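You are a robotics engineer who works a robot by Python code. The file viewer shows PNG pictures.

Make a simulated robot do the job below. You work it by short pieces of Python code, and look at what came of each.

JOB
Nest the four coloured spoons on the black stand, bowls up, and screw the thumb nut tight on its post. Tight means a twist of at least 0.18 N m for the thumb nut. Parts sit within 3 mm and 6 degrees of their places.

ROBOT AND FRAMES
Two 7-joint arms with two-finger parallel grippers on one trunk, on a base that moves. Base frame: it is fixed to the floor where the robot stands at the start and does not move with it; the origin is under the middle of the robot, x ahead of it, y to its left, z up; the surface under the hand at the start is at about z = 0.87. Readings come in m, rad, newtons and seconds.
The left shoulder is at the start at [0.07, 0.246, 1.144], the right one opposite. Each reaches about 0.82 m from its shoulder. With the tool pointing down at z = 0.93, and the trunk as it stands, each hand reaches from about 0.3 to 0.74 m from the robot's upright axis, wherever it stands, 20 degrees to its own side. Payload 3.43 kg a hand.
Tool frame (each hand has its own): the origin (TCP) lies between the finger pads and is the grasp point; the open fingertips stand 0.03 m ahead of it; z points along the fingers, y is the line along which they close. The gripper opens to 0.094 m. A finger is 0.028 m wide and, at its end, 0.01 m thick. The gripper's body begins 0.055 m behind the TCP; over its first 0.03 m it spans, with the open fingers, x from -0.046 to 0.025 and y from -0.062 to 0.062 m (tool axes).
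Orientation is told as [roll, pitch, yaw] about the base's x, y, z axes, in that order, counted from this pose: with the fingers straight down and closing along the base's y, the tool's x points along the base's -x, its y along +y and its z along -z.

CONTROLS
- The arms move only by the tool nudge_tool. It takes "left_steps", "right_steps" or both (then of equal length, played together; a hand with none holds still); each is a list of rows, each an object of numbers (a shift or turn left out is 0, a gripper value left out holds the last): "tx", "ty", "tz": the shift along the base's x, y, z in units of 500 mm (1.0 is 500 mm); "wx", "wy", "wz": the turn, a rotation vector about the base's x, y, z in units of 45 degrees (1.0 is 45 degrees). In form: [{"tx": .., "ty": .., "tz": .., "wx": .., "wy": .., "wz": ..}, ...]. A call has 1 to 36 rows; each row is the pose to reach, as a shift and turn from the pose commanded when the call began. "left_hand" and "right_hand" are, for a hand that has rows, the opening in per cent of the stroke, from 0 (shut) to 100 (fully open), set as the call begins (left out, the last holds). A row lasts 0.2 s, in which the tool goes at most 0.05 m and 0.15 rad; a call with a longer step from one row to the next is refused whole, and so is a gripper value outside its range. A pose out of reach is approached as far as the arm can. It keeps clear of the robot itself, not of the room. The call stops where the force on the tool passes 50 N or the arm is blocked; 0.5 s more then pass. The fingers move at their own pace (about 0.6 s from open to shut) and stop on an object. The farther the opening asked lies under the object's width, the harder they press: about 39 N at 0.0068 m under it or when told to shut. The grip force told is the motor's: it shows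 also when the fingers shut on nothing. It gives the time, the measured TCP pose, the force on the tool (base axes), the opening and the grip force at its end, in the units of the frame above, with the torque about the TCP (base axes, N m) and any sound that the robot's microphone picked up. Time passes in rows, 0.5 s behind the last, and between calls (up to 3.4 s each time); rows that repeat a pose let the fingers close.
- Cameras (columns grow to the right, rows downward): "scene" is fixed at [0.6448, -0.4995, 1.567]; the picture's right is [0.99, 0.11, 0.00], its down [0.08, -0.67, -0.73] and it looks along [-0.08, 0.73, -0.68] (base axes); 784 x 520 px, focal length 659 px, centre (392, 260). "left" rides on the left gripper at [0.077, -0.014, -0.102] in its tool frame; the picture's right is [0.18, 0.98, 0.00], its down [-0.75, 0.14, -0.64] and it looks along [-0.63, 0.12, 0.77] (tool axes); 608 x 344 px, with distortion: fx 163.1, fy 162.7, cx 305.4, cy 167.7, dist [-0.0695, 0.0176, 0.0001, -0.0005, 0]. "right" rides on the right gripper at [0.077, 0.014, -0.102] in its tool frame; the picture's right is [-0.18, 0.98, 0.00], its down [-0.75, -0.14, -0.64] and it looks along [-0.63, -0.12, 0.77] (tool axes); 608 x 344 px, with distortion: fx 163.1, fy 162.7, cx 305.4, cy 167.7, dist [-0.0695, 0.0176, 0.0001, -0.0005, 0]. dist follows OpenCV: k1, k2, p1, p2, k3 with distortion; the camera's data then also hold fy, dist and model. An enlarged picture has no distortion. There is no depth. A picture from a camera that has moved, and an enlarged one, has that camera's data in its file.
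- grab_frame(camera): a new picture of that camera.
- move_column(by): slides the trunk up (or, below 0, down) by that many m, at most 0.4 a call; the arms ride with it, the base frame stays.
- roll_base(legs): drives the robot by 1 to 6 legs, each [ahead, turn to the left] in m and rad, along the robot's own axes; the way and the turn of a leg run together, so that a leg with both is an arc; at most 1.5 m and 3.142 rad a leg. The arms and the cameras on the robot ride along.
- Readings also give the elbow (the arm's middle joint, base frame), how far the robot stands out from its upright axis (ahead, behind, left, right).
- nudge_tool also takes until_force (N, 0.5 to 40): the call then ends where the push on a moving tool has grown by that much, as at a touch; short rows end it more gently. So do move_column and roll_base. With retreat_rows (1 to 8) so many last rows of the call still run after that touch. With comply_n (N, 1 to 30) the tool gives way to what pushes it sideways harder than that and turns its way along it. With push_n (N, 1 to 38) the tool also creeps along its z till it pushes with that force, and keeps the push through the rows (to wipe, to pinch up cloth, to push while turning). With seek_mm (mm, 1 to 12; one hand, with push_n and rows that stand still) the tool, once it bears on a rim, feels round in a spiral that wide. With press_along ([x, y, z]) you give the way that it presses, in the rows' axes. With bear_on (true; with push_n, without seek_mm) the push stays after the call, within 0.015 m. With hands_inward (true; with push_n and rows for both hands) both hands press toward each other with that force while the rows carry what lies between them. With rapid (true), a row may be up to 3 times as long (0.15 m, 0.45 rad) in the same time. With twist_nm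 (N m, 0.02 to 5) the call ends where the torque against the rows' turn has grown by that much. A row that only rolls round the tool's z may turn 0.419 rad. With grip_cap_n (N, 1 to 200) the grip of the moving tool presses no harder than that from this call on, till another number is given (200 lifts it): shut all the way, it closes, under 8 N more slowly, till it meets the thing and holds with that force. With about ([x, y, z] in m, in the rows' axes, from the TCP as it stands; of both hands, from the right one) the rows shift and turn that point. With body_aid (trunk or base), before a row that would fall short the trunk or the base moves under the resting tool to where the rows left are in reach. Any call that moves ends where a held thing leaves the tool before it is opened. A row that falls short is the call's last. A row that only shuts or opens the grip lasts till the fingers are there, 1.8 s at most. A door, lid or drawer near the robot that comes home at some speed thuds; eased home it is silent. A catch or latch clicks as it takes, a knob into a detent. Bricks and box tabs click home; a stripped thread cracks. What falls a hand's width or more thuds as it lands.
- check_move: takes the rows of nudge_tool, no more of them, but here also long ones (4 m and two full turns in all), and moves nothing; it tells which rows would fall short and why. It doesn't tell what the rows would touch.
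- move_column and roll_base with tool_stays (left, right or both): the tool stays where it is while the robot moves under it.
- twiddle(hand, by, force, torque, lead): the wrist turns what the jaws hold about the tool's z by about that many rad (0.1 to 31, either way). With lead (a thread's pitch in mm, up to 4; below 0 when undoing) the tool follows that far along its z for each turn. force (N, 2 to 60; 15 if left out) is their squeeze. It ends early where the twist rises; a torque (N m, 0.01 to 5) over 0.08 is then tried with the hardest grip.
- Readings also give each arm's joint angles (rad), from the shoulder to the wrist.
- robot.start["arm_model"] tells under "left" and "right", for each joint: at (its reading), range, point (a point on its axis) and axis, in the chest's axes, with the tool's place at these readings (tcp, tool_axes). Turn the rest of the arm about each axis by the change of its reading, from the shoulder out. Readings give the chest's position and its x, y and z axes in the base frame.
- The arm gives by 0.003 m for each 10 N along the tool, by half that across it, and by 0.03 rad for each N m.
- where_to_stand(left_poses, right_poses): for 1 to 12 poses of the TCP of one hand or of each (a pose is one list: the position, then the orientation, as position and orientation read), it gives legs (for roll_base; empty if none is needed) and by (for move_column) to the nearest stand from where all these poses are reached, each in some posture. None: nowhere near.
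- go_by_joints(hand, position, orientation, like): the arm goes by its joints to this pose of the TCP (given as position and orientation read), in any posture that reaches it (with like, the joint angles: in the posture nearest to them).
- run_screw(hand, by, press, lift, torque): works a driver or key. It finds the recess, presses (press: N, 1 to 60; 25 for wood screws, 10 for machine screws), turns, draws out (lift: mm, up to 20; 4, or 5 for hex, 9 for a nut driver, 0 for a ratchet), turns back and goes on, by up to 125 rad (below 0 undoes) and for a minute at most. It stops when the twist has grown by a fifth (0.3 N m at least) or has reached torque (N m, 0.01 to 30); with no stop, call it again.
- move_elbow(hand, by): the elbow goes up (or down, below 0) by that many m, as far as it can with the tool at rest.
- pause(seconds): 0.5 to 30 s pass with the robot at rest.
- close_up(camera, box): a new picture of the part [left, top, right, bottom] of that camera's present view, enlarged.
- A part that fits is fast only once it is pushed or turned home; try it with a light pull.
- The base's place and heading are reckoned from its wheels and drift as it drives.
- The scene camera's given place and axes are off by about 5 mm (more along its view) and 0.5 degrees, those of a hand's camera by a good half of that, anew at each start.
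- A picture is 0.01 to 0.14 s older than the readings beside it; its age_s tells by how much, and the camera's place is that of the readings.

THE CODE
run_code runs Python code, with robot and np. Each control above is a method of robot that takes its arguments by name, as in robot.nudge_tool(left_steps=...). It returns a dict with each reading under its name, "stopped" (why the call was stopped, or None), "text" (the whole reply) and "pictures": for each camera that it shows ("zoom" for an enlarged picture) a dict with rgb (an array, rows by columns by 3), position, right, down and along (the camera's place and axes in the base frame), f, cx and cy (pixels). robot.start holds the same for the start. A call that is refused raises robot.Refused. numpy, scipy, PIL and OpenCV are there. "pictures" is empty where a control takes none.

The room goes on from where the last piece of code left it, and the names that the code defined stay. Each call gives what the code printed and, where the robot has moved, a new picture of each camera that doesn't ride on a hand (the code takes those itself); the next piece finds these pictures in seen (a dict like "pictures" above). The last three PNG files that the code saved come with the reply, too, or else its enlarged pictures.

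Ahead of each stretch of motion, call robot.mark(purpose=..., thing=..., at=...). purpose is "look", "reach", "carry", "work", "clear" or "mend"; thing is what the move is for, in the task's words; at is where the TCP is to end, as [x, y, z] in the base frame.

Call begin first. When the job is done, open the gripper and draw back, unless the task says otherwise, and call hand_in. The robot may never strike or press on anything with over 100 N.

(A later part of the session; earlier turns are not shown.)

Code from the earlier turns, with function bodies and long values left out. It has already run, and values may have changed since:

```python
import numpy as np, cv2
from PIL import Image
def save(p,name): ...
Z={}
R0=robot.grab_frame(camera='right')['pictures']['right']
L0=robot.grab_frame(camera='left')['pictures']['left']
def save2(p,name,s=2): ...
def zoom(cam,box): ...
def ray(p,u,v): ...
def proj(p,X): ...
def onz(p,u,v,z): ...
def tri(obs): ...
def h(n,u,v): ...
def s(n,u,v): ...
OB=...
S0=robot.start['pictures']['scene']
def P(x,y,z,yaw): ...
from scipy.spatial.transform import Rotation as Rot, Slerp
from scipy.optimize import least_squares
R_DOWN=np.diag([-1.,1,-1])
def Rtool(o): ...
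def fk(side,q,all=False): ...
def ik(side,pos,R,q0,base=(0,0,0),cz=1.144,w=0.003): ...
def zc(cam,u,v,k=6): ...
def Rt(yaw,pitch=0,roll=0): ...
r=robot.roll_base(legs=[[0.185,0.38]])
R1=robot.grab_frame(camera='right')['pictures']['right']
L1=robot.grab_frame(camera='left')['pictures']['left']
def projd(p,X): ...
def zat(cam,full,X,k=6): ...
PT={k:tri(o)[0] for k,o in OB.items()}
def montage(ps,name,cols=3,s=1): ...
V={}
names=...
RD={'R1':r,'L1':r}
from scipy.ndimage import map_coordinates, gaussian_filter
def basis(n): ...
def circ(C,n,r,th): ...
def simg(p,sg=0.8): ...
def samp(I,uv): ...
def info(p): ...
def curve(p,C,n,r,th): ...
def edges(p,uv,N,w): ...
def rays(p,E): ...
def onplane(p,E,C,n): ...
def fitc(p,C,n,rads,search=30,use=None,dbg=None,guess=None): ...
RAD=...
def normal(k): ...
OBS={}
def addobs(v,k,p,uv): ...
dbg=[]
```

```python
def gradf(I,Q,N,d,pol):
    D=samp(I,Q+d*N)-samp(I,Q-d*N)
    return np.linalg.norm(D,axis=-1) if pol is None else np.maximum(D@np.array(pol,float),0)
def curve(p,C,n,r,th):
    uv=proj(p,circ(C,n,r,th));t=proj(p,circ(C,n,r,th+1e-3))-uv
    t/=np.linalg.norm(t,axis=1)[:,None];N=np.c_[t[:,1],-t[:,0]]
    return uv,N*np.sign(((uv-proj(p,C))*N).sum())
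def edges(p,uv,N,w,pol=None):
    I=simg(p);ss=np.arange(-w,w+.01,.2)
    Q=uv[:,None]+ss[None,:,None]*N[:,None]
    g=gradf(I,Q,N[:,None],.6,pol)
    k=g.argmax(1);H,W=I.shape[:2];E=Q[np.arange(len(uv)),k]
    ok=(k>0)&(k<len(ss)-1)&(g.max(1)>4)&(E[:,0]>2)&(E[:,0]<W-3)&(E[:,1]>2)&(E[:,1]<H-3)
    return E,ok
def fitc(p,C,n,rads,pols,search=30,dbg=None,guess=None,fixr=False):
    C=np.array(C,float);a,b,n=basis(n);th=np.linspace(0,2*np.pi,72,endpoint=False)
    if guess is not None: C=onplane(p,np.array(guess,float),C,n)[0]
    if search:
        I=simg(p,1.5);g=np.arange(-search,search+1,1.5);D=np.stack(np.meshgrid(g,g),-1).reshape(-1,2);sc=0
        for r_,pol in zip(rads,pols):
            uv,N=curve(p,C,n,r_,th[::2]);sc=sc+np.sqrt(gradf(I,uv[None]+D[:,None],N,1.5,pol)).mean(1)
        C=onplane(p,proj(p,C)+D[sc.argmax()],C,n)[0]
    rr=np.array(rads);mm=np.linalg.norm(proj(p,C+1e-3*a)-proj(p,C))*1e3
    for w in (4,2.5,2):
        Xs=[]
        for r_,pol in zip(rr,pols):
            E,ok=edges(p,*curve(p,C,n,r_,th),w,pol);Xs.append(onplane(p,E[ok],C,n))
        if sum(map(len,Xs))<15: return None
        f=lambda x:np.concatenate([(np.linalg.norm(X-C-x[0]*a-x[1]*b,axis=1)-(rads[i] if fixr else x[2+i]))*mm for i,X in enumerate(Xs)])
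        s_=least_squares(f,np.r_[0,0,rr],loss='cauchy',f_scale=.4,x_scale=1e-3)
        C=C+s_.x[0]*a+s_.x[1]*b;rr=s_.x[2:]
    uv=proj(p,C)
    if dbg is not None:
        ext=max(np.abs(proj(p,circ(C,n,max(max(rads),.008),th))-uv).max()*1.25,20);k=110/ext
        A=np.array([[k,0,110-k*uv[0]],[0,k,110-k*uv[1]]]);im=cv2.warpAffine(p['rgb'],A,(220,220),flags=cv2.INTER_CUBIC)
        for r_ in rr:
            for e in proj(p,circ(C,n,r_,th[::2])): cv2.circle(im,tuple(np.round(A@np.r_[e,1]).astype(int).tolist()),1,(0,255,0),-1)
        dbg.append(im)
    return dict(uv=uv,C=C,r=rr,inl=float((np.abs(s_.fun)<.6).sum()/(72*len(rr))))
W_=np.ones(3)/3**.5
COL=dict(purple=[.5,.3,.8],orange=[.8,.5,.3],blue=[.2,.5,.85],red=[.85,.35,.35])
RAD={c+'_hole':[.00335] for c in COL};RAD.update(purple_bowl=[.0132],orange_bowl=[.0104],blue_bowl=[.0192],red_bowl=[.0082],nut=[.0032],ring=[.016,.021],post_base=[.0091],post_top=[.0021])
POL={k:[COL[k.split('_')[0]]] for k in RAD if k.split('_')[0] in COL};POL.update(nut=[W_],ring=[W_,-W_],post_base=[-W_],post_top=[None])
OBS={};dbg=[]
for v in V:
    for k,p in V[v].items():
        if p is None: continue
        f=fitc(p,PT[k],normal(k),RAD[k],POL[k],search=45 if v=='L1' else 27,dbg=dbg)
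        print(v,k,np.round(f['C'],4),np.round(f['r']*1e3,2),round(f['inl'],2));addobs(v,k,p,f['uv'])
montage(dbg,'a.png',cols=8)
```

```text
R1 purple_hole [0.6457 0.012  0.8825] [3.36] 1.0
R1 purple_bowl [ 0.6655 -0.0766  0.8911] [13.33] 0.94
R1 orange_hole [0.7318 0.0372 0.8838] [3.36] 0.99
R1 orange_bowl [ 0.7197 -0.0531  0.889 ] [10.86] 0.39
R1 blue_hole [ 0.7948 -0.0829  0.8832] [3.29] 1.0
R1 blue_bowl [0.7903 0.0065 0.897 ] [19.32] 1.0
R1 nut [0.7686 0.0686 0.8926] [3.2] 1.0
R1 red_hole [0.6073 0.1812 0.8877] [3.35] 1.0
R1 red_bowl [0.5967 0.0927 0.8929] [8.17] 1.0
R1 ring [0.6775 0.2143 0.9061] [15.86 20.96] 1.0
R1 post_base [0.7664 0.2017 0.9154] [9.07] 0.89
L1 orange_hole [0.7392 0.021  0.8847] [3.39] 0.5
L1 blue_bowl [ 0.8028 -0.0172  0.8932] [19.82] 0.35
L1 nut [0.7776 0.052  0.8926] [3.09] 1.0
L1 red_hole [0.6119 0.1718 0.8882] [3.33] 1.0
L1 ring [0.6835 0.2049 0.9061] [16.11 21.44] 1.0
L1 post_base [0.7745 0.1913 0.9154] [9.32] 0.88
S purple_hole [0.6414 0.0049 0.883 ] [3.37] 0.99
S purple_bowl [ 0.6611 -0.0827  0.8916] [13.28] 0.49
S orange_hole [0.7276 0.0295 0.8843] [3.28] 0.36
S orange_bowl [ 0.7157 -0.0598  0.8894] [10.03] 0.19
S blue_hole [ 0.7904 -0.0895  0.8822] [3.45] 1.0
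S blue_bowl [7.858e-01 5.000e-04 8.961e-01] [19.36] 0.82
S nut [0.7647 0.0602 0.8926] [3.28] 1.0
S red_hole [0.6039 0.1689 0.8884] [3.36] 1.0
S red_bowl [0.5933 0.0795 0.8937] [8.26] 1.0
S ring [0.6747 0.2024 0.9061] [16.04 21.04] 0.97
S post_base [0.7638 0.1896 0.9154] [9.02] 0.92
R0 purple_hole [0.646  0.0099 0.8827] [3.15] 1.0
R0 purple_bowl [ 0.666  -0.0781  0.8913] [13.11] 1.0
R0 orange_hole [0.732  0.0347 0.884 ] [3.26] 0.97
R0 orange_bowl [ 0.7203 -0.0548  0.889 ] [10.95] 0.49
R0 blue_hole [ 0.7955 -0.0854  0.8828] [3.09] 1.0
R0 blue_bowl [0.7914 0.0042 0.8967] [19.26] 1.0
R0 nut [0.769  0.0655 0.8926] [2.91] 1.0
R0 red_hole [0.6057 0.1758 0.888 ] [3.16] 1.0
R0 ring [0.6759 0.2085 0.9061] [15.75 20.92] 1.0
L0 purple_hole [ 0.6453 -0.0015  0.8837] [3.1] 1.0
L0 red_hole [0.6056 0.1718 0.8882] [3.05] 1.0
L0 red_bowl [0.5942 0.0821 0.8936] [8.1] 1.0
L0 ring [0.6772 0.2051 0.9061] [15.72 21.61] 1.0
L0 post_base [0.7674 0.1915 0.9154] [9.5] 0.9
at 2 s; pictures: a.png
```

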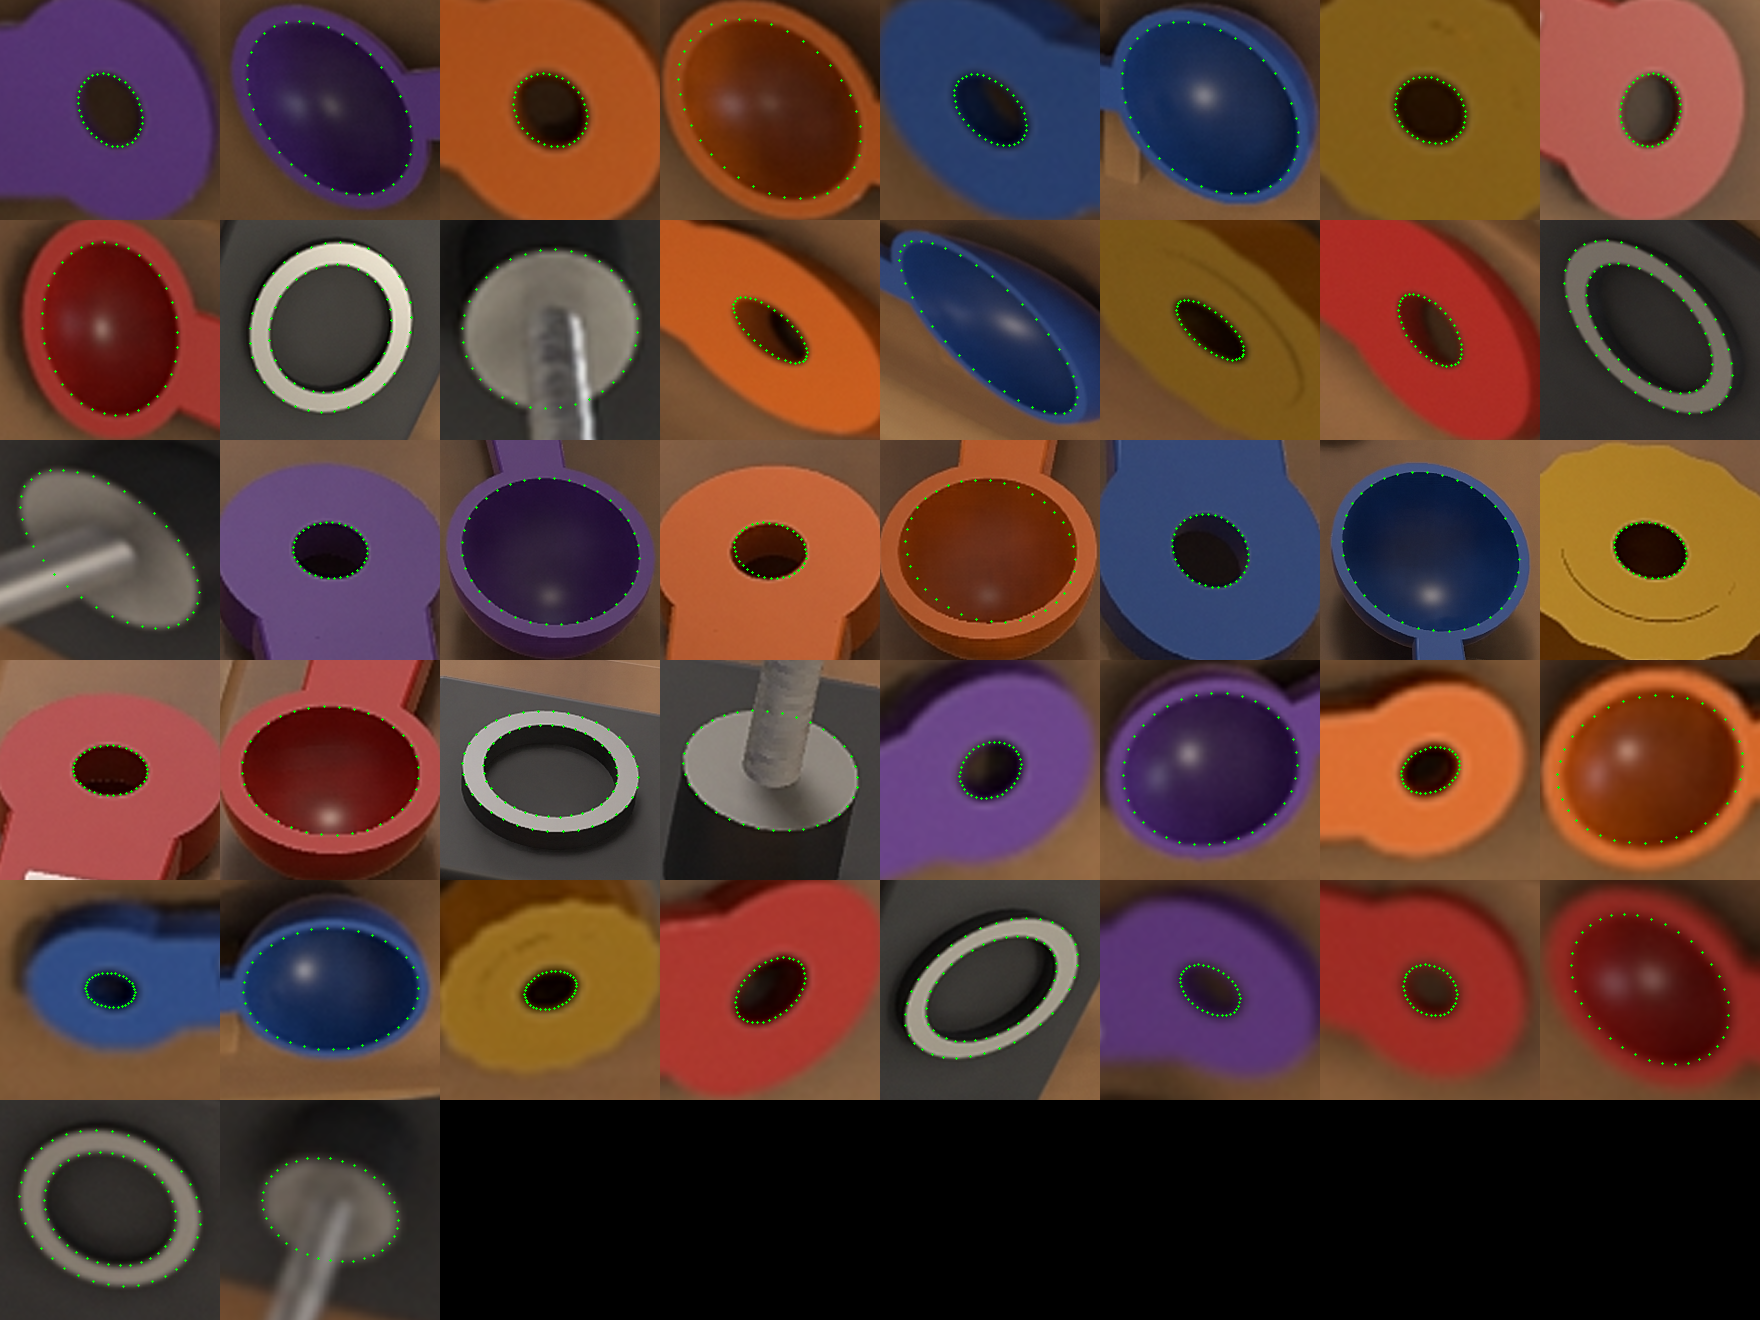

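```python
def fitc(p,C,n,rads,pols,search=30,dbg=None,guess=None,fixr=False,free=False):
    C=np.array(C,float);a,b,n=basis(n);th=np.linspace(0,2*np.pi,72,endpoint=False)
    if guess is not None: C=onplane(p,np.array(guess,float),C,n)[0]
    if search:
        I=simg(p,1.5);g=np.arange(-search,search+1,1.5);D=np.stack(np.meshgrid(g,g),-1).reshape(-1,2);sc=0
        for r_,pol in zip(rads,pols):
            uv,N=curve(p,C,n,r_,th[::2]);sc=sc+np.sqrt(gradf(I,uv[None]+D[:,None],N,1.5,pol)).mean(1)
        C=onplane(p,proj(p,C)+D[sc.argmax()],C,n)[0]
    rr=np.array(rads);mm=np.linalg.norm(proj(p,C+1e-3*a)-proj(p,C))*1e3
    for w,fs in ((5,2),(4,1),(2.5,.4),(2,.4)):
        Es=[]
        for r_,pol in zip(rr,pols):
            E,ok=edges(p,*curve(p,C,n,r_,th),w,pol);Es.append(E[ok])
        if sum(map(len,Es))<15: return None
        def f(x):
            c=C+x[0]*a+x[1]*b;nn=n+(x[2]*a+x[3]*b)*100*free;nn=nn/np.linalg.norm(nn)
            return np.concatenate([(np.linalg.norm(onplane(p,E,c,nn)-c,axis=1)-(rads[i] if fixr else x[4+i]))*mm for i,E in enumerate(Es)]+[x[2:4]*1e3])
        s_=least_squares(f,np.r_[0,0,0,0,rr],loss='cauchy',f_scale=fs,x_scale=1e-3);x=s_.x
        C=C+x[0]*a+x[1]*b;rr=x[4:];a,b,n=basis(n+(x[2]*a+x[3]*b)*100*free)
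    uv=proj(p,C)
    if dbg is not None:
        ext=max(np.abs(proj(p,circ(C,n,max(max(rads),.008),th))-uv).max()*1.25,20);k=110/ext
        A=np.array([[k,0,110-k*uv[0]],[0,k,110-k*uv[1]]]);im=cv2.warpAffine(p['rgb'],A,(220,220),flags=cv2.INTER_CUBIC)
        for r_ in rr:
            for e in proj(p,circ(C,n,r_,th[::2])): cv2.circle(im,tuple(np.round(A@np.r_[e,1]).astype(int).tolist()),1,(0,255,0),-1)
        dbg.append(im)
    return dict(uv=uv,C=C,r=rr,n=n,E=Es,inl=float((np.abs(s_.fun[:-2])<.6).sum()/(72*len(rr))))
OBS={};NRM={}
for v in V:
    for k,p in V[v].items():
        if p is None: continue
        f=fitc(p,PT[k],normal(k),RAD[k],POL[k],search=45 if v=='L1' else 27,free=k.endswith(('hole','bowl')))
        if k.endswith('bowl') or f['inl']<.85: print(v,k,np.round(f['n'],3),np.round(f['r']*1e3,2),round(f['inl'],2))
        addobs(v,k,p,f['uv'])
addobs('S','post_top',V['S']['post_base'],(404.3,173.3));addobs('R1','post_top',V['R1']['post_base'],(937.5-608,1254.5-1038));addobs('L1','post_top',V['L1']['post_base'],(1456.5-1216,560-346));addobs('L0','post_top',Z['la'],(315.7,315.7))
VIEW={'S':(S0,'S',0),'R0':(R0,'R',0),'L0':(L0,'L',0),'R1':(R1,'R',1),'L1':(L1,'L',1)}
def camR(p):
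    u,_,vt=np.linalg.svd(np.array([p['right'],p['down'],p['along']]).T);return u@vt
rv=lambda w:Rot.from_rotvec(w).as_matrix()
EXTRA=[]
def BA(verbose=True):
    global SOL,COV
    pk=sorted({k for _,k in OBS});vk=[v for v in VIEW if v!='S']
    def unpack(x):
        d={'S':x[0:6],'R':x[6:12],'L':x[12:18],'drift':x[18:21]};i=21
        for v in vk: d[v]=x[i:i+6];i+=6
        for k in pk: d[k]=x[i:i+3];i+=3
        return d
    def cam(d,v):
        p,m,ep=VIEW[v];R=camR(p);o=np.array(p['position'])+R@d[m][:3];R=R@rv(d[m][3:])
        if v!='S': o=o+d[v][:3];R=rv(d[v][3:])@R
        if ep==0: Rd=rv([0,0,d['drift'][2]]);o=Rd@(o-[.18,.03,0])+[.18+d['drift'][0],.03+d['drift'][1],0];R=Rd@R
        return o,R
    def f(x):
        d=unpack(x);cs={v:cam(d,v) for v in VIEW};res=[]
        for (v,k),(xy,ff) in OBS.items():
            o,R=cs[v];c=R.T@(d[k]-o);res.append((c[:2]/c[2]-xy)/np.hypot(.25/ff,.00007/c[2])/(2 if k=='post_top' else 1))
        res+=[d['S']/np.r_[.004,.004,.008,[.007]*3],d['R']/np.r_[.002,.002,.004,[.004]*3],d['L']/np.r_[.002,.002,.004,[.004]*3],d['drift']/[.004,.004,.01]]
        for v in vk: res.append(d[v]/np.r_[[.0008]*3,[.0015]*3])
        res.append((d['post_top']-d['post_base'])[:2]/.0002)
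        res.append([(d['purple_hole'][2]-d['red_hole'][2]-.0006)/.0003,(d['blue_hole'][2]-d['red_hole'][2]-.0013)/.0003])
        for e in EXTRA: res.append(e(d,cs))
        return np.concatenate(res)
    x0=np.r_[np.zeros(21+6*len(vk)),np.concatenate([PT[k] for k in pk])]
    s_=least_squares(f,x0,x_scale=1e-3,loss='soft_l1',f_scale=3);d=unpack(s_.x);sd=unpack(np.sqrt(np.diag(np.linalg.inv(s_.jac.T@s_.jac))))
    for k in pk: PT[k]=d[k]
    SOL=d;SOL['cams']={v:cam(d,v) for v in VIEW}
    rr=s_.fun[:2*len(OBS)].reshape(-1,2);print('rms',np.sqrt((rr**2).mean()).round(2),[(k,np.round(r_,1).tolist()) for k,r_ in zip(OBS,rr) if np.abs(r_).max()>3])
    if verbose:
        for k in sd: print(k,np.round(d[k]*1e3,1),'+-',np.round(sd[k]*1e3,1))
def corr(p,v):
    o,R=SOL['cams'][v];q=dict(p);q.update(position=o,right=R[:,0],down=R[:,1],along=R[:,2]);return q
np.set_printoptions(suppress=True,linewidth=160)
BA()
for c in COL: d=PT[c+'_hole']-PT[c+'_bowl'];print(c,np.linalg.norm(d).round(4),np.degrees(np.arctan2(d[1],d[0])).round(1),np.degrees(np.arcsin(d[2]/np.linalg.norm(d))).round(1))
print(np.linalg.norm((PT['post_base']-PT['ring'])[:2]))
```

```text
R1 purple_bowl [0.005 0.112 0.994] [13.31] 1.0
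R1 orange_bowl [-0.201  0.105  0.974] [10.48] 1.0
R1 blue_bowl [-0.011 -0.159  0.987] [19.25] 1.0
R1 red_bowl [-0.008  0.033  0.999] [8.17] 1.0
L1 blue_bowl [-0.011 -0.162  0.987] [19.76] 0.99
S purple_bowl [0.009 0.106 0.994] [13.32] 0.99
S orange_bowl [-0.192  0.087  0.977] [10.55] 1.0
S blue_bowl [-0.004 -0.165  0.986] [19.27] 1.0
S red_bowl [0.005 0.059 0.998] [8.27] 0.99
R0 purple_bowl [-0.011  0.107  0.994] [13.15] 1.0
R0 orange_bowl [-0.194  0.094  0.976] [10.41] 1.0
R0 blue_bowl [-0.006 -0.157  0.988] [19.11] 1.0
L0 red_bowl [0.021 0.063 0.998] [8.13] 1.0
rms 0.3 []
S [-1.9 -4.6  6.9 -1.1  6.5 -1.8] +- [2.6 2.7 4.8 1.7 2.4 2.5]
R [-2.6  2.  -0.1  0.8  1.3  1.6] +- [1.9 1.6 2.5 2.3 2.3 2.2]
L [ 2.2 -1.2  5.5 -0.9  1.9  0.9] +- [2.  1.6 2.6 2.5 2.1 2.2]
drift [3.  2.  2.8] +- [1.4 1.8 1.6]
R0 [-0.3  0.1  0.5  1.   1.   0.5] +- [0.7 0.7 0.7 1.3 1.3 1.3]
L0 [ 0.5 -0.2  0.   0.1 -1.4  0.2] +- [0.7 0.7 0.7 1.3 1.4 1.3]
R1 [ 0.6 -0.3 -0.3 -0.3 -1.1 -0.6] +- [0.8 0.7 0.7 1.3 1.4 1.3]
L1 [-0.8  0.2 -0.3 -0.3  1.3 -0.1] +- [0.8 0.7 0.7 1.3 1.4 1.3]
blue_bowl [790.1   5.8 902.7] +- [2.7 2.7 3.5]
blue_hole [794.9 -82.8 888.3] +- [2.8 3.1 3.6]
nut [769.7  66.9 896.8] +- [2.6 2.4 3.6]
orange_bowl [720.5 -52.9 894.4] +- [2.5 2.9 3.6]
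orange_hole [732.8  36.  888.6] +- [2.5 2.5 3.6]
post_base [769.6 199.7 915.2] +- [2.6 2.  3.5]
post_top [769.7 199.7 944.5] +- [2.6 1.9 3.4]
purple_bowl [666.8 -76.  896.9] +- [2.4 3.  3.6]
purple_hole [647.4  11.3 887.6] +- [2.3 2.6 3.6]
red_bowl [599.3  90.4 891.9] +- [2.1 2.2 3.6]
red_hole [610.  179.4 887. ] +- [2.1 1.9 3.6]
ring [680.6 212.5 905.4] +- [2.3 1.9 3.5]
purple 0.0899 102.5 -5.9
orange 0.0899 82.2 -3.7
blue 0.0899 -86.9 -9.2
red 0.0898 83.1 -3.1
0.08990194866866837
at 2 s; pictures: none, as the robot has not moved
```

```python
FT={}
FT[0]=dict(w=0.0939,a=zc('right',250,155),b=zc('right',372,140))
montage([FT[0]['a'],FT[0]['b']],'a.png',cols=1,s=2)
CMD=dict(p=np.array([0.6572,0.1548,1.1866]),R=Rtool([0.001,0,0.381]))
LOG=[]
def rows_from(poses):
    out=[]
    for p_,R_ in poses:
        t=(p_-CMD['p'])/.5;w=Rot.from_matrix(R_@CMD['R'].T).as_rotvec()/(np.pi/4)
        out.append(dict(tx=float(t[0]),ty=float(t[1]),tz=float(t[2]),wx=float(w[0]),wy=float(w[1]),wz=float(w[2])))
    return out
from math import comb
def path(p1,R1_,via=(),v=0.036,w=0.135,rot=(0,1),nmin=2):
    """Bezier path with eased ends; the turn is spread over the part rot of the way"""
    Pn=np.array([CMD['p'],*via,p1],float);n=len(Pn)-1;s_=np.linspace(0,1,1001)
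    B=sum(comb(n,i)*(s_**i*(1-s_)**(n-i))[:,None]*Pn[i] for i in range(n+1))
    wv=Rot.from_matrix(R1_@CMD['R'].T).as_rotvec();u=np.clip((s_-rot[0])/(rot[1]-rot[0]),0,1)
    if rot!=(0,1): u=u*u*(3-2*u)
    c=np.r_[0,np.cumsum(np.maximum(np.linalg.norm(np.diff(B,axis=0),axis=1)/v,np.diff(u)*np.linalg.norm(wv)/w)+1e-9)]
    N=max(nmin,int(np.ceil(c[-1]+1.5)))
    sp=np.minimum(1,np.minimum(np.arange(N)+1.2,np.arange(N)[::-1]+1.2)/2.7);t=np.cumsum(sp)/sp.sum()*c[-1]
    return [(np.array([np.interp(x,c,B[:,j]) for j in range(3)]),rv(wv*np.interp(x,c,u))@CMD['R']) for x in t]
def show(r):
    print('t',r['clock'],'stopped:',r['stopped'],'| pos',r['right_position'],'ori',r['right_orientation'],'F',r['right_contact_force'],'T',r['right_torque'],'w',r['right_width'],'g',r['right_gripper_force'])
    print('   meas-cmd mm',np.round((np.array(r['right_position'])-CMD['p'])*1e3,1),'mrad',np.round(Rot.from_matrix(Rtool(r['right_orientation'])@CMD['R'].T).as_rotvec()*1e3,1),'q',r['right_joint angles'],'elbow',r['right_elbow'],'chest z',r['chest position'][2])
    known=('clock','left_','right_position','right_orientation','right_contact_force:','right_torque','right_width','right_gripper','right_joint','right_elbow','trunk','robot x','stands','chest')
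    ex=[l for l in r['text'].splitlines() if not l.startswith(known)]
    if ex: print('   ',ex)
def go(poses,width=None,**kw):
    global LAST
    if width is not None: kw['right_hand']=float(np.clip(width/.094*100,0,100))
    r=robot.nudge_tool(right_steps=rows_from(poses),**kw)
    if r['stopped'] is None: CMD['p'],CMD['R']=poses[-1][0].copy(),poses[-1][1].copy()
    else: CMD['p'],CMD['R']=np.array(r['right_position']),Rtool(r['right_orientation'])
    LAST=r;LOG.append((dict(CMD),{k:v for k,v in r.items() if k!='pictures'}));show(r);return r
def spoon_frame(c,n=None):
    e=PT[c+'_hole']-PT[c+'_bowl'];e/=np.linalg.norm(e);n=np.array([0,0,1.] if n is None else n,float);n=n-e*(n@e);n/=np.linalg.norm(n)
    return np.c_[e,np.cross(n,e),n]
def grasp_pose(c,d,depth,toward_cam,n=None):
    F=spoon_frame(c,n);R_=F@(np.diag([1.,-1,-1]) if toward_cam else R_DOWN)
    return PT[c+'_hole']-d*F[:,0]+(0.03-depth)*F[:,2],R_
gp,gR=grasp_pose('blue',0.027,0.006,False);pre=gp-0.04*gR[:,2]
ps=path(pre,gR,via=[pre-0.1*gR[:,2]]);print(gp,len(ps),robot.check_move(right_steps=rows_from(ps))['text'])
```

```text
[ 0.79362034 -0.06003222  0.91630143] 16 every row is in reach
at 2 s; pictures: scene, a.png
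```

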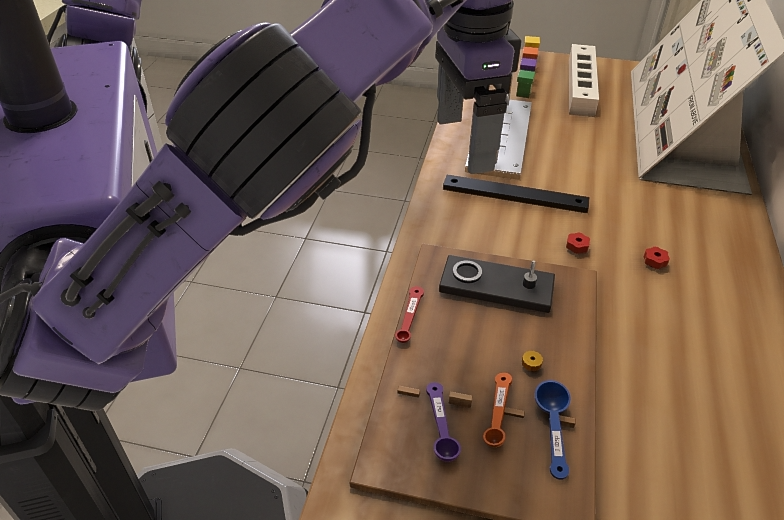

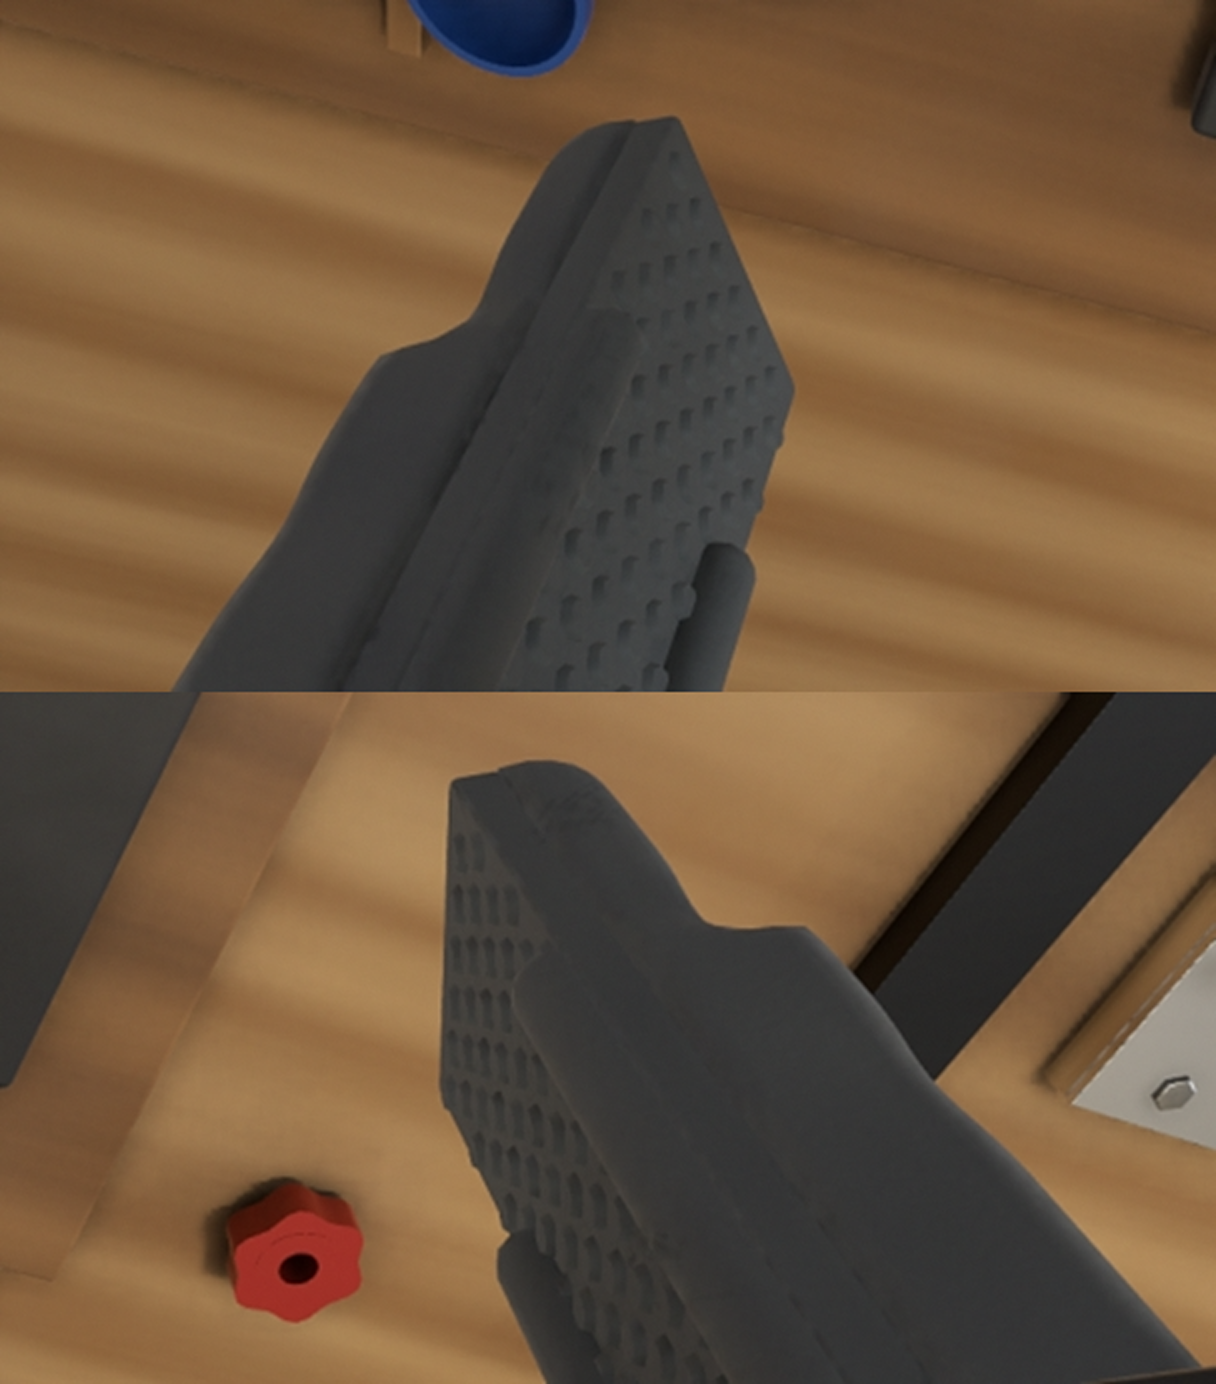

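```python
FT[0]['c']=[('a',679,116),('a',796,390),('b',451,87),('b',439,403)];FT[0]['view']='R1'
robot.mark(purpose='reach',thing='blue spoon',at=gp.tolist())
r=go(ps,width=0.04)
R2=robot.grab_frame(camera='right')['pictures']['right'];save2(R2,'r.png');RD['R2']=r;print(info(R2))
```

```text
t 6.1 stopped: None | pos [0.7942, -0.0672, 0.9544] ori [0.001, 0.163, -1.517] F [0.3, 0.1, 0.3] T [-0.01, -0.01, 0.02] w 0.0405 g 0.1
   meas-cmd mm [ 0.2 -0.8 -1.4] mrad [ 1.8 -0.9 -0.4] q [2.297, 0.949, 0.613, 1.688, 1.714, 1.3, -1.182] elbow [0.5651, -0.3175, 1.2463] chest z 1.1435
    ["right joints allow a turn about the tool's z of: [4.538, -1.745]"]
{'position': [0.8058, -0.0063, 1.0678], 'right': [0.9914, -0.1276, -0.0284], 'down': [-0.0953, -0.854, 0.5113], 'along': [-0.0896, -0.5042, -0.8589], 'f': 163.1, 'cx': 305.4, 'cy': 167.7, 'fy': 162.7, 'dist': [-0.0695, 0.0176, 0.0001, -0.0005, 0.0], 'model': 'radial', 'age_s': 0.038}
at 6 s; pictures: scene, r.png
```

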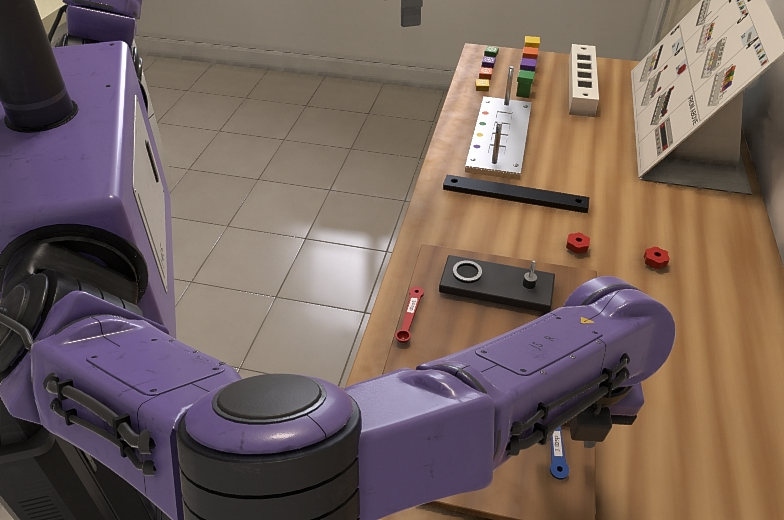

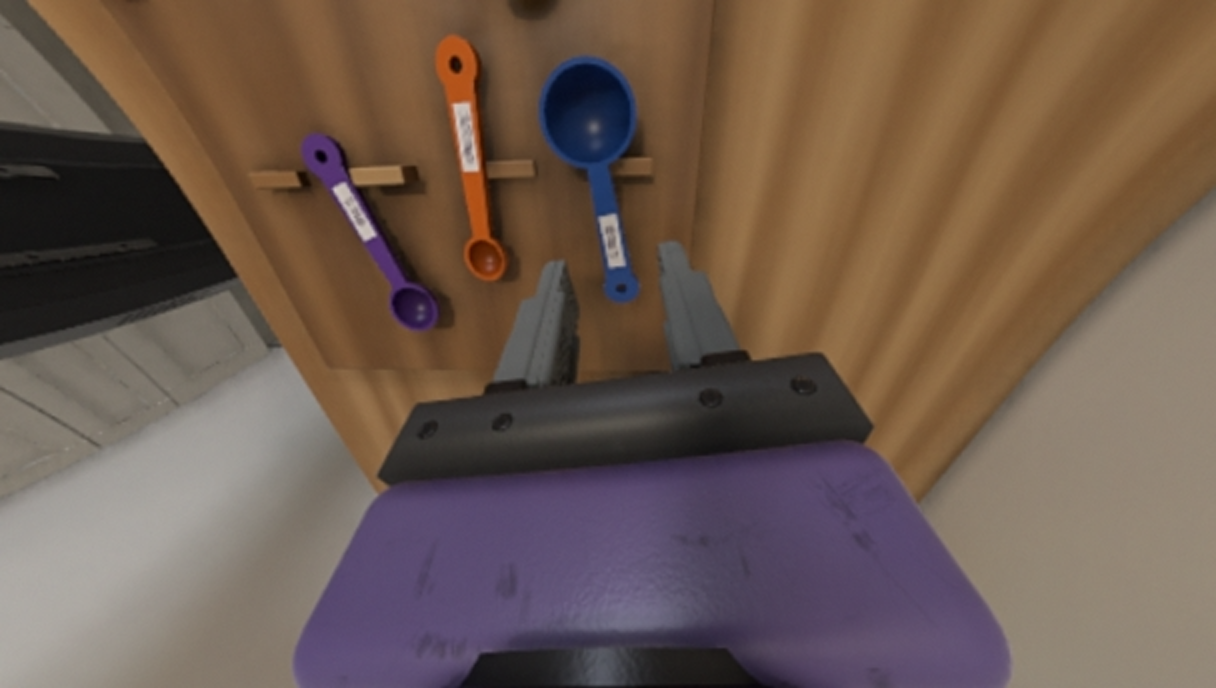

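```python
def prior_cam(full):
    R=camR(full);m=SOL['R'];return np.array(full['position'])+R@m[:3],R@rv(m[3:])
def observe(v,full,keys,cam='right',k=5,search=24,name='a.png'):
    VIEW[v]=(full,'R',1);SOL['cams'][v]=prior_cam(full);V.setdefault(v,{});dbg=[]
    for key in keys:
        p=zat(cam,corr(full,v),PT[key],k if key not in('blue_bowl','ring') else min(k,4));V[v][key]=p
        if p is None: continue
        f=fitc(corr(p,v),PT[key],NRM.get(key.split('_')[0],normal(key)),RAD[key],POL[key],search=search,free=key.endswith(('hole','bowl')),dbg=dbg)
        if f is None: print(key,'none');continue
        print(v,key,np.round((f['C']-PT[key])*1e3,1),np.round(f['n'],3),np.round(f['r']*1e3,2),round(f['inl'],2))
        if f['inl']>.6: addobs(v,key,p,f['uv'])
    if dbg: montage(dbg,name,cols=6)
NRM['orange']=np.array([-.194,.091,.977])
observe('R2',R2,names[:6])
FT[1]=dict(w=0.0405,a=zc('right',305,148),view='R2');save2(FT[1]['a'],'b.png')
Z['R2w']=zoom('right',[115,10,335,175]);save2(Z['R2w'],'c.png')
BA()
```

```text
R2 purple_hole [ 1.1 -0.3  0.1] [0.002 0.104 0.995] [3.35] 1.0
R2 purple_bowl [1.2 0.2 0. ] [0.007 0.109 0.994] [13.08] 1.0
R2 orange_hole [ 0.6 -0.4  0.1] [-0.201  0.076  0.977] [3.37] 1.0
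R2 orange_bowl [0.8 0.3 0.1] [-0.193  0.094  0.977] [10.35] 1.0
R2 blue_hole [0.2 0.6 0.1] [ 0.004 -0.139  0.99 ] [3.31] 1.0
R2 blue_bowl [ 0.1 -0.1 -0. ] [-0.017 -0.148  0.989] [18.94] 1.0
rms 0.31 []
S [-1.8 -3.8  5.8 -0.3  6.7 -2.1] +- [1.9 2.  2.2 1.5 2.3 2.3]
R [-2.5  2.1 -0.4  1.   1.6  2. ] +- [0.9 1.3 1.9 1.6 1.9 2.1]
L [ 3.3 -1.3  5.4 -1.4  2.2  0.9] +- [1.6 1.5 2.2 2.3 2.1 2.1]
drift [2.5 1.2 3.3] +- [1.3 1.3 1.5]
R0 [-0.3  0.   0.3  0.9  1.2  0.7] +- [0.7 0.7 0.6 1.2 1.3 1.3]
L0 [ 0.5 -0.1  0.   0.1 -1.3  0.1] +- [0.7 0.7 0.7 1.3 1.4 1.3]
R1 [ 0.7 -0.3 -0.4 -0.4 -0.9 -0.1] +- [0.7 0.7 0.6 1.2 1.3 1.1]
L1 [-0.8  0.3 -0.3 -0.2  1.2  0. ] +- [0.8 0.7 0.7 1.2 1.4 1.3]
R2 [ 0.1 -0.1  0.4 -0.3 -0.1 -0.7] +- [0.8 0.8 0.7 1.4 1.4 1.1]
blue_bowl [790.4   5.8 901.7] +- [0.9 0.8 2.5]
blue_hole [795.2 -83.  887.1] +- [1.  0.9 2.5]
nut [769.9  67.  895.7] +- [0.9 0.8 2.5]
orange_bowl [720.7 -53.  893.2] +- [0.8 0.8 2.5]
orange_hole [732.9  36.1 887.5] +- [0.8 0.8 2.5]
post_base [769.8 200.2 914.3] +- [1.  1.  2.5]
post_top [769.9 200.2 943.7] +- [1.  1.  2.4]
purple_bowl [666.8 -76.3 895.8] +- [0.8 0.8 2.4]
purple_hole [647.3  11.2 886.5] +- [0.7 0.7 2.5]
red_bowl [599.   90.5 890.8] +- [0.8 0.8 2.5]
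red_hole [609.8 179.8 886. ] +- [0.8 0.9 2.5]
ring [680.6 213.  904.4] +- [0.9 1.  2.5]
at 6 s; pictures: a.png, b.png, c.png
```

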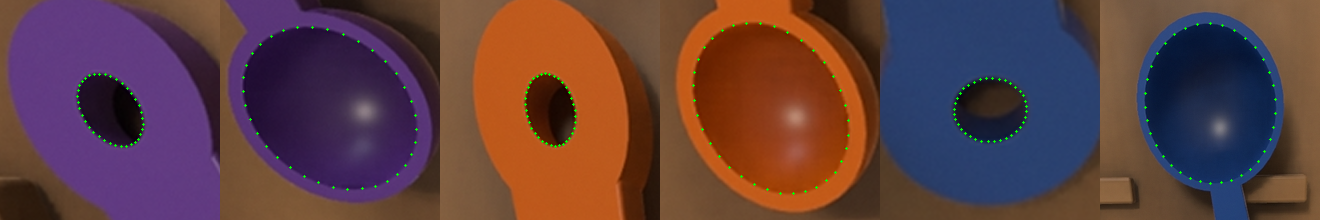

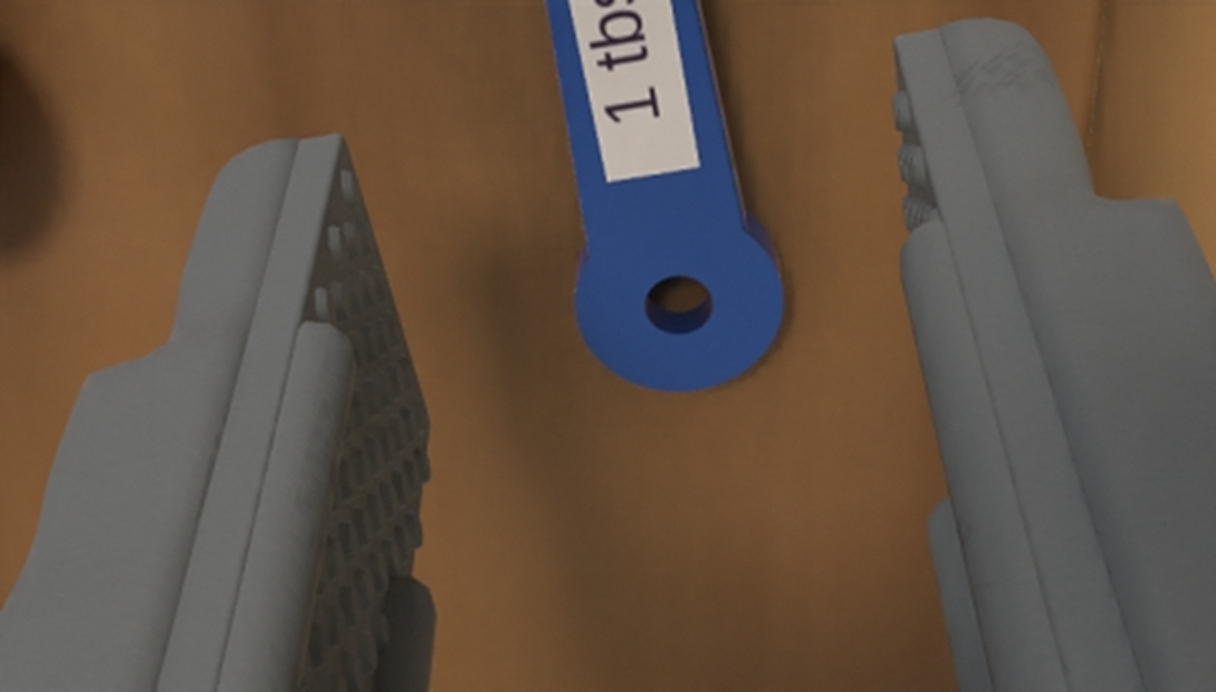

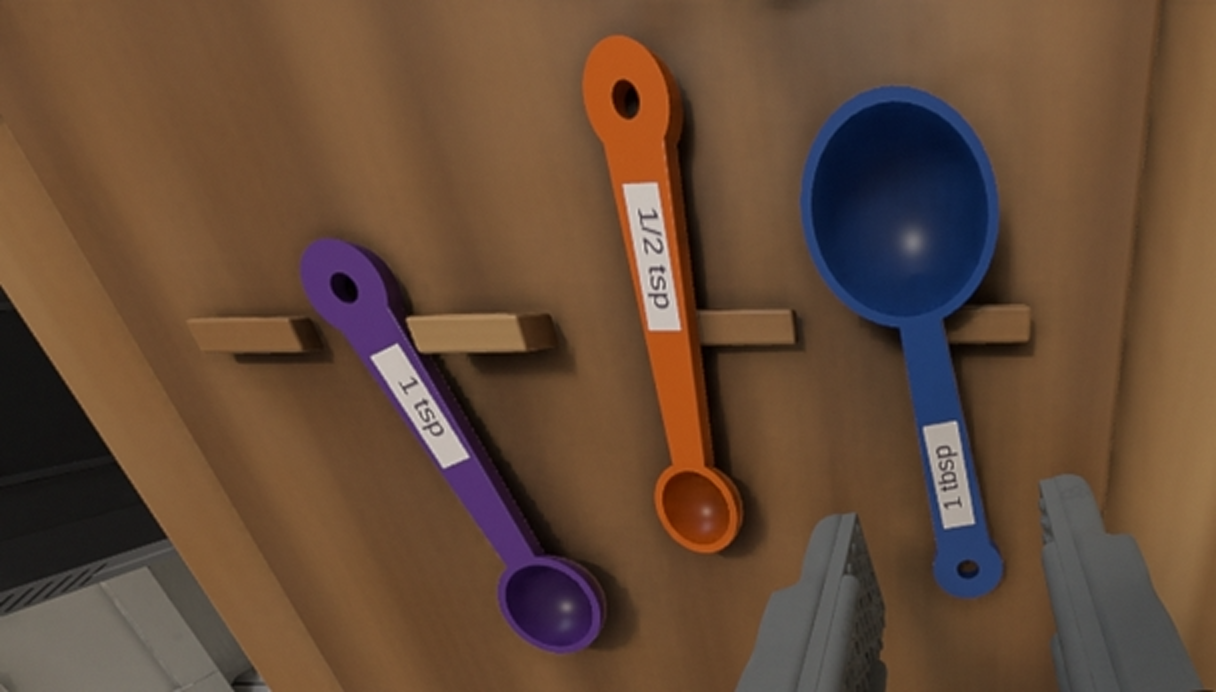

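```python
RD['R0']=robot.start
for v in ('R0','R1','R2'):
    Rr=Rtool(RD[v]['right_orientation']);p=VIEW[v][0]
    print(np.round(Rr.T@(p['position']-RD[v]['right_position']),4),np.round((Rr.T@camR(p)).T,4).tolist())
az=np.radians(10.63);el=np.arcsin(0.6422)
rt_=np.array([-np.sin(az),np.cos(az),0]);al_=np.array([-np.sin(el)*np.cos(az),-np.sin(el)*np.sin(az),np.cos(el)])
RTC=np.c_[rt_,np.cross(al_,rt_),al_];PTC=np.array([0.0770,0.0144,-0.102]);print(RTC.T)
FT[1]['c']=[('a',343,134),('a',430,426),('a',894,36)]
FT[0]['s']=[(1,-1),(-1,-1),(1,1),(-1,1)];FT[1]['s']=[(1,-1),(-1,-1),(1,1)]
def toolcam(p,m=None):
    m=SOL['R'] if m is None else m
    R=RTC@rv(m[3:]);q=dict(p);q.update(position=PTC+RTC@m[:3],right=R[:,0],down=R[:,1],along=R[:,2]);return q
def ftres(x,m=None):
    res=[]
    for F in FT.values():
        for (im,u,v),(sx,sy) in zip(F['c'],F['s']):
            X=np.array([sx*x[3]+x[0],sy*(F['w']/2+x[4])+x[1],0.03+x[2]])
            res.append(proj(toolcam(F[im],m),X)-[(u-.5)/2,(v-.5)/2])
    return np.concatenate(res)
s_=least_squares(ftres,[0,0,0,.013,0],x_scale=1e-3);print(np.round(s_.x*1e3,2),np.round(s_.fun,1))
```

```text
[ 0.076   0.0135 -0.102 ] [[-0.1835, 0.983, -0.0014], [-0.7528, -0.1414, -0.6429], [-0.6322, -0.1169, 0.7659]]
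[ 0.0788  0.0143 -0.1014] [[-0.1831, 0.9831, 0.0013], [-0.7528, -0.1394, -0.6434], [-0.6323, -0.1188, 0.7655]]
[ 0.0778  0.015  -0.1021] [[-0.183, 0.9831, -0.0003], [-0.7535, -0.1404, -0.6423], [-0.6315, -0.1173, 0.7665]]
[[-0.18446599  0.9828389   0.        ]
 [-0.7533825  -0.14140003 -0.6422    ]
 [-0.63117914 -0.11846406  0.76653712]]
[-0.4   0.22  0.3  13.74  0.62] [-0.3  0.3  0.9  0.9 -0.6 -0.2  0.7 -1.3 -0.5 -0.   0.3  0.1 -0.2  0.3]
at 6 s; pictures: none, as the robot has not moved
```

```python
az=np.radians(10.56);el=np.arcsin(0.6428)
rt_=np.array([-np.sin(az),np.cos(az),0]);al_=np.array([-np.sin(el)*np.cos(az),-np.sin(el)*np.sin(az),np.cos(el)])
RTC=np.c_[rt_,np.cross(al_,rt_),al_];PTC=np.array([0.0772,0.0144,-0.1019])
EXTRA=[lambda d,cs:ftres([0,0,0,.01374,.0006],d['R'])/1.5]
BA()
def overlay_spoon(p,H,F,rb,t=0.005,s=2,crop=None):
    im=cv2.resize(p['rgb'],None,fx=s,fy=s,interpolation=cv2.INTER_CUBIC);th=np.linspace(0,2*np.pi,40,endpoint=False)
    def dr(X,col):
        for e in proj(p,X): cv2.circle(im,(int(round((e[0]+.5)*s-.5)),int(round((e[1]+.5)*s-.5))),1,col,-1)
    n=F[:,2];dr(circ(H,n,.00335,th),(0,255,0));dr(circ(H,n,.011,th),(0,255,0));dr(circ(H-t*n,n,.011,th),(255,255,0));dr(circ(H-t*n,n,.00335,th),(255,255,0))
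    dr(circ(H-.09*F[:,0],n,rb,th),(0,255,0));dr(circ(H-.09*F[:,0],n,rb+.0025,th),(0,255,0))
    for sg in (-1,1):
        d=np.linspace(.008,.07,25);dr(H-d[:,None]*F[:,0]+sg*(.008-(d-.008)/.062*.0025)[:,None]*F[:,1],(0,255,255))
    return im
p=corr(V['S']['blue_hole'],'S');Image.fromarray(overlay_spoon(p,PT['blue_hole'],spoon_frame('blue'),.0192)[:800,400:1200]).save('a.png')
p=corr(V['R2']['purple_hole'],'R2');Image.fromarray(overlay_spoon(p,PT['purple_hole'],spoon_frame('purple'),.0132)).save('b.png')
def hc(n,v,u,vv): return (corr(Z[n],v),(u-.5)/2,(vv-.5)/2)
def sc_(n,u,v): return (corr(Z[n],'S'),u,v)
BL={}
for k,o in dict(tall_NW=[sc_('S_orange',93,149),hc('R2w','R2',405,317)],tall_NE=[sc_('S_orange',228,173),hc('R2w','R2',516,314)],tall_SW=[sc_('S_orange',86,179),hc('R2w','R2',420,354)],tall_SE=[sc_('S_orange',224,203),hc('R2w','R2',528,351)],
  far_NE=[sc_('a',307,122),hc('R2w','R2',288,317)],far_SE=[sc_('a',302,146),hc('R2w','R2',305,352)],
  or_NE=[sc_('S_orange',541,266),hc('R2w','R2',793,310)],or_SE=[sc_('S_orange',539,296),hc('R2w','R2',796,344)]).items():
    BL[k]=tri(o)[0];c='orange' if k[:2]=='or' else 'purple'
    print(k,np.round(BL[k],4),tri(o)[1],'in',c,np.round(spoon_frame(c,NRM.get(c)).T@(BL[k]-PT[c+'_hole'])*1e3,1))
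print(tri([sc_('s1',280,27),hc('rb','R0',1128,63),hc('la','L0',954,191)]))
```

```text
rms 0.31 []
S [-2.  -3.9  6.  -0.3  6.3 -2.5] +- [1.7 1.4 1.7 1.4 2.  1.9]
R [-2.9  2.1 -0.8  1.1  2.   1.4] +- [0.3 0.3 0.3 1.5 1.6 1.5]
L [ 2.9 -1.5  4.8 -1.3  2.5  0.5] +- [1.3 1.2 1.1 2.2 1.8 1.8]
drift [2.9 1.3 3.3] +- [1.1 1.2 1.5]
R0 [-0.3  0.1  0.3  1.   1.2  0.7] +- [0.7 0.7 0.6 1.2 1.3 1.3]
L0 [ 0.5 -0.2  0.   0.  -1.3  0.1] +- [0.7 0.7 0.7 1.3 1.4 1.3]
R1 [ 0.6 -0.1 -0.5 -0.2 -0.9 -0.1] +- [0.7 0.6 0.6 1.2 1.3 1. ]
L1 [-0.9  0.3 -0.3 -0.2  1.2  0.1] +- [0.8 0.7 0.7 1.2 1.4 1.3]
R2 [ 0.1 -0.2  0.4 -0.4 -0.1 -0.7] +- [0.7 0.6 0.6 1.4 1.3 1.1]
blue_bowl [790.1   5.8 902.2] +- [0.7 0.6 1.1]
blue_hole [795.  -82.9 887.7] +- [0.7 0.8 1.1]
nut [769.6  67.  896.3] +- [0.7 0.6 1.1]
orange_bowl [720.5 -53.  893.8] +- [0.7 0.7 1.1]
orange_hole [732.7  36.  888. ] +- [0.6 0.6 1.1]
post_base [769.4 200.  914.8] +- [0.7 0.7 1.1]
post_top [769.5 200.  944.2] +- [0.7 0.7 1. ]
purple_bowl [666.7 -76.3 896.3] +- [0.7 0.7 1.1]
purple_hole [647.1  11.1 887.1] +- [0.6 0.6 1.1]
red_bowl [598.9  90.3 891.3] +- [0.7 0.6 1.1]
red_hole [609.5 179.6 886.5] +- [0.7 0.7 1.1]
ring [680.3 212.8 904.9] +- [0.7 0.7 1.1]
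tall_NW [0.6662 0.0024 0.8961] [np.float64(0.1), np.float64(0.1)] in purple [-13.5 -16.7   7.7]
tall_NE [ 0.6939 -0.0005  0.8963] [np.float64(0.1), np.float64(0.1)] in purple [-22.3 -43.1   7. ]
tall_SW [ 0.6653 -0.0056  0.8963] [np.float64(0.1), np.float64(0.1)] in purple [-21.1 -14.    7.1]
tall_SE [ 0.6933 -0.0085  0.8968] [np.float64(0.1), np.float64(0.1)] in purple [-30.  -40.8   6.7]
far_NE [0.6292 0.0068 0.8878] [np.float64(0.1), np.float64(0.1)] in purple [-0.4 18.4  0.8]
far_SE [ 0.6287 -0.0012  0.8883] [np.float64(0.1), np.float64(0.1)] in purple [-8.  20.7  0.5]
or_NE [ 0.7586 -0.0082  0.8858] [np.float64(0.1), np.float64(0.1)] in orange [-40.2 -30.  -11.2]
or_SE [ 0.7577 -0.016   0.8865] [np.float64(0.1), np.float64(0.1)] in orange [-47.9 -30.2 -11. ]
(array([0.60843081, 0.2921005 , 0.87937827]), [np.float64(0.4), np.float64(0.5), np.float64(0.3)])
at 6 s; pictures: a.png, b.png
```

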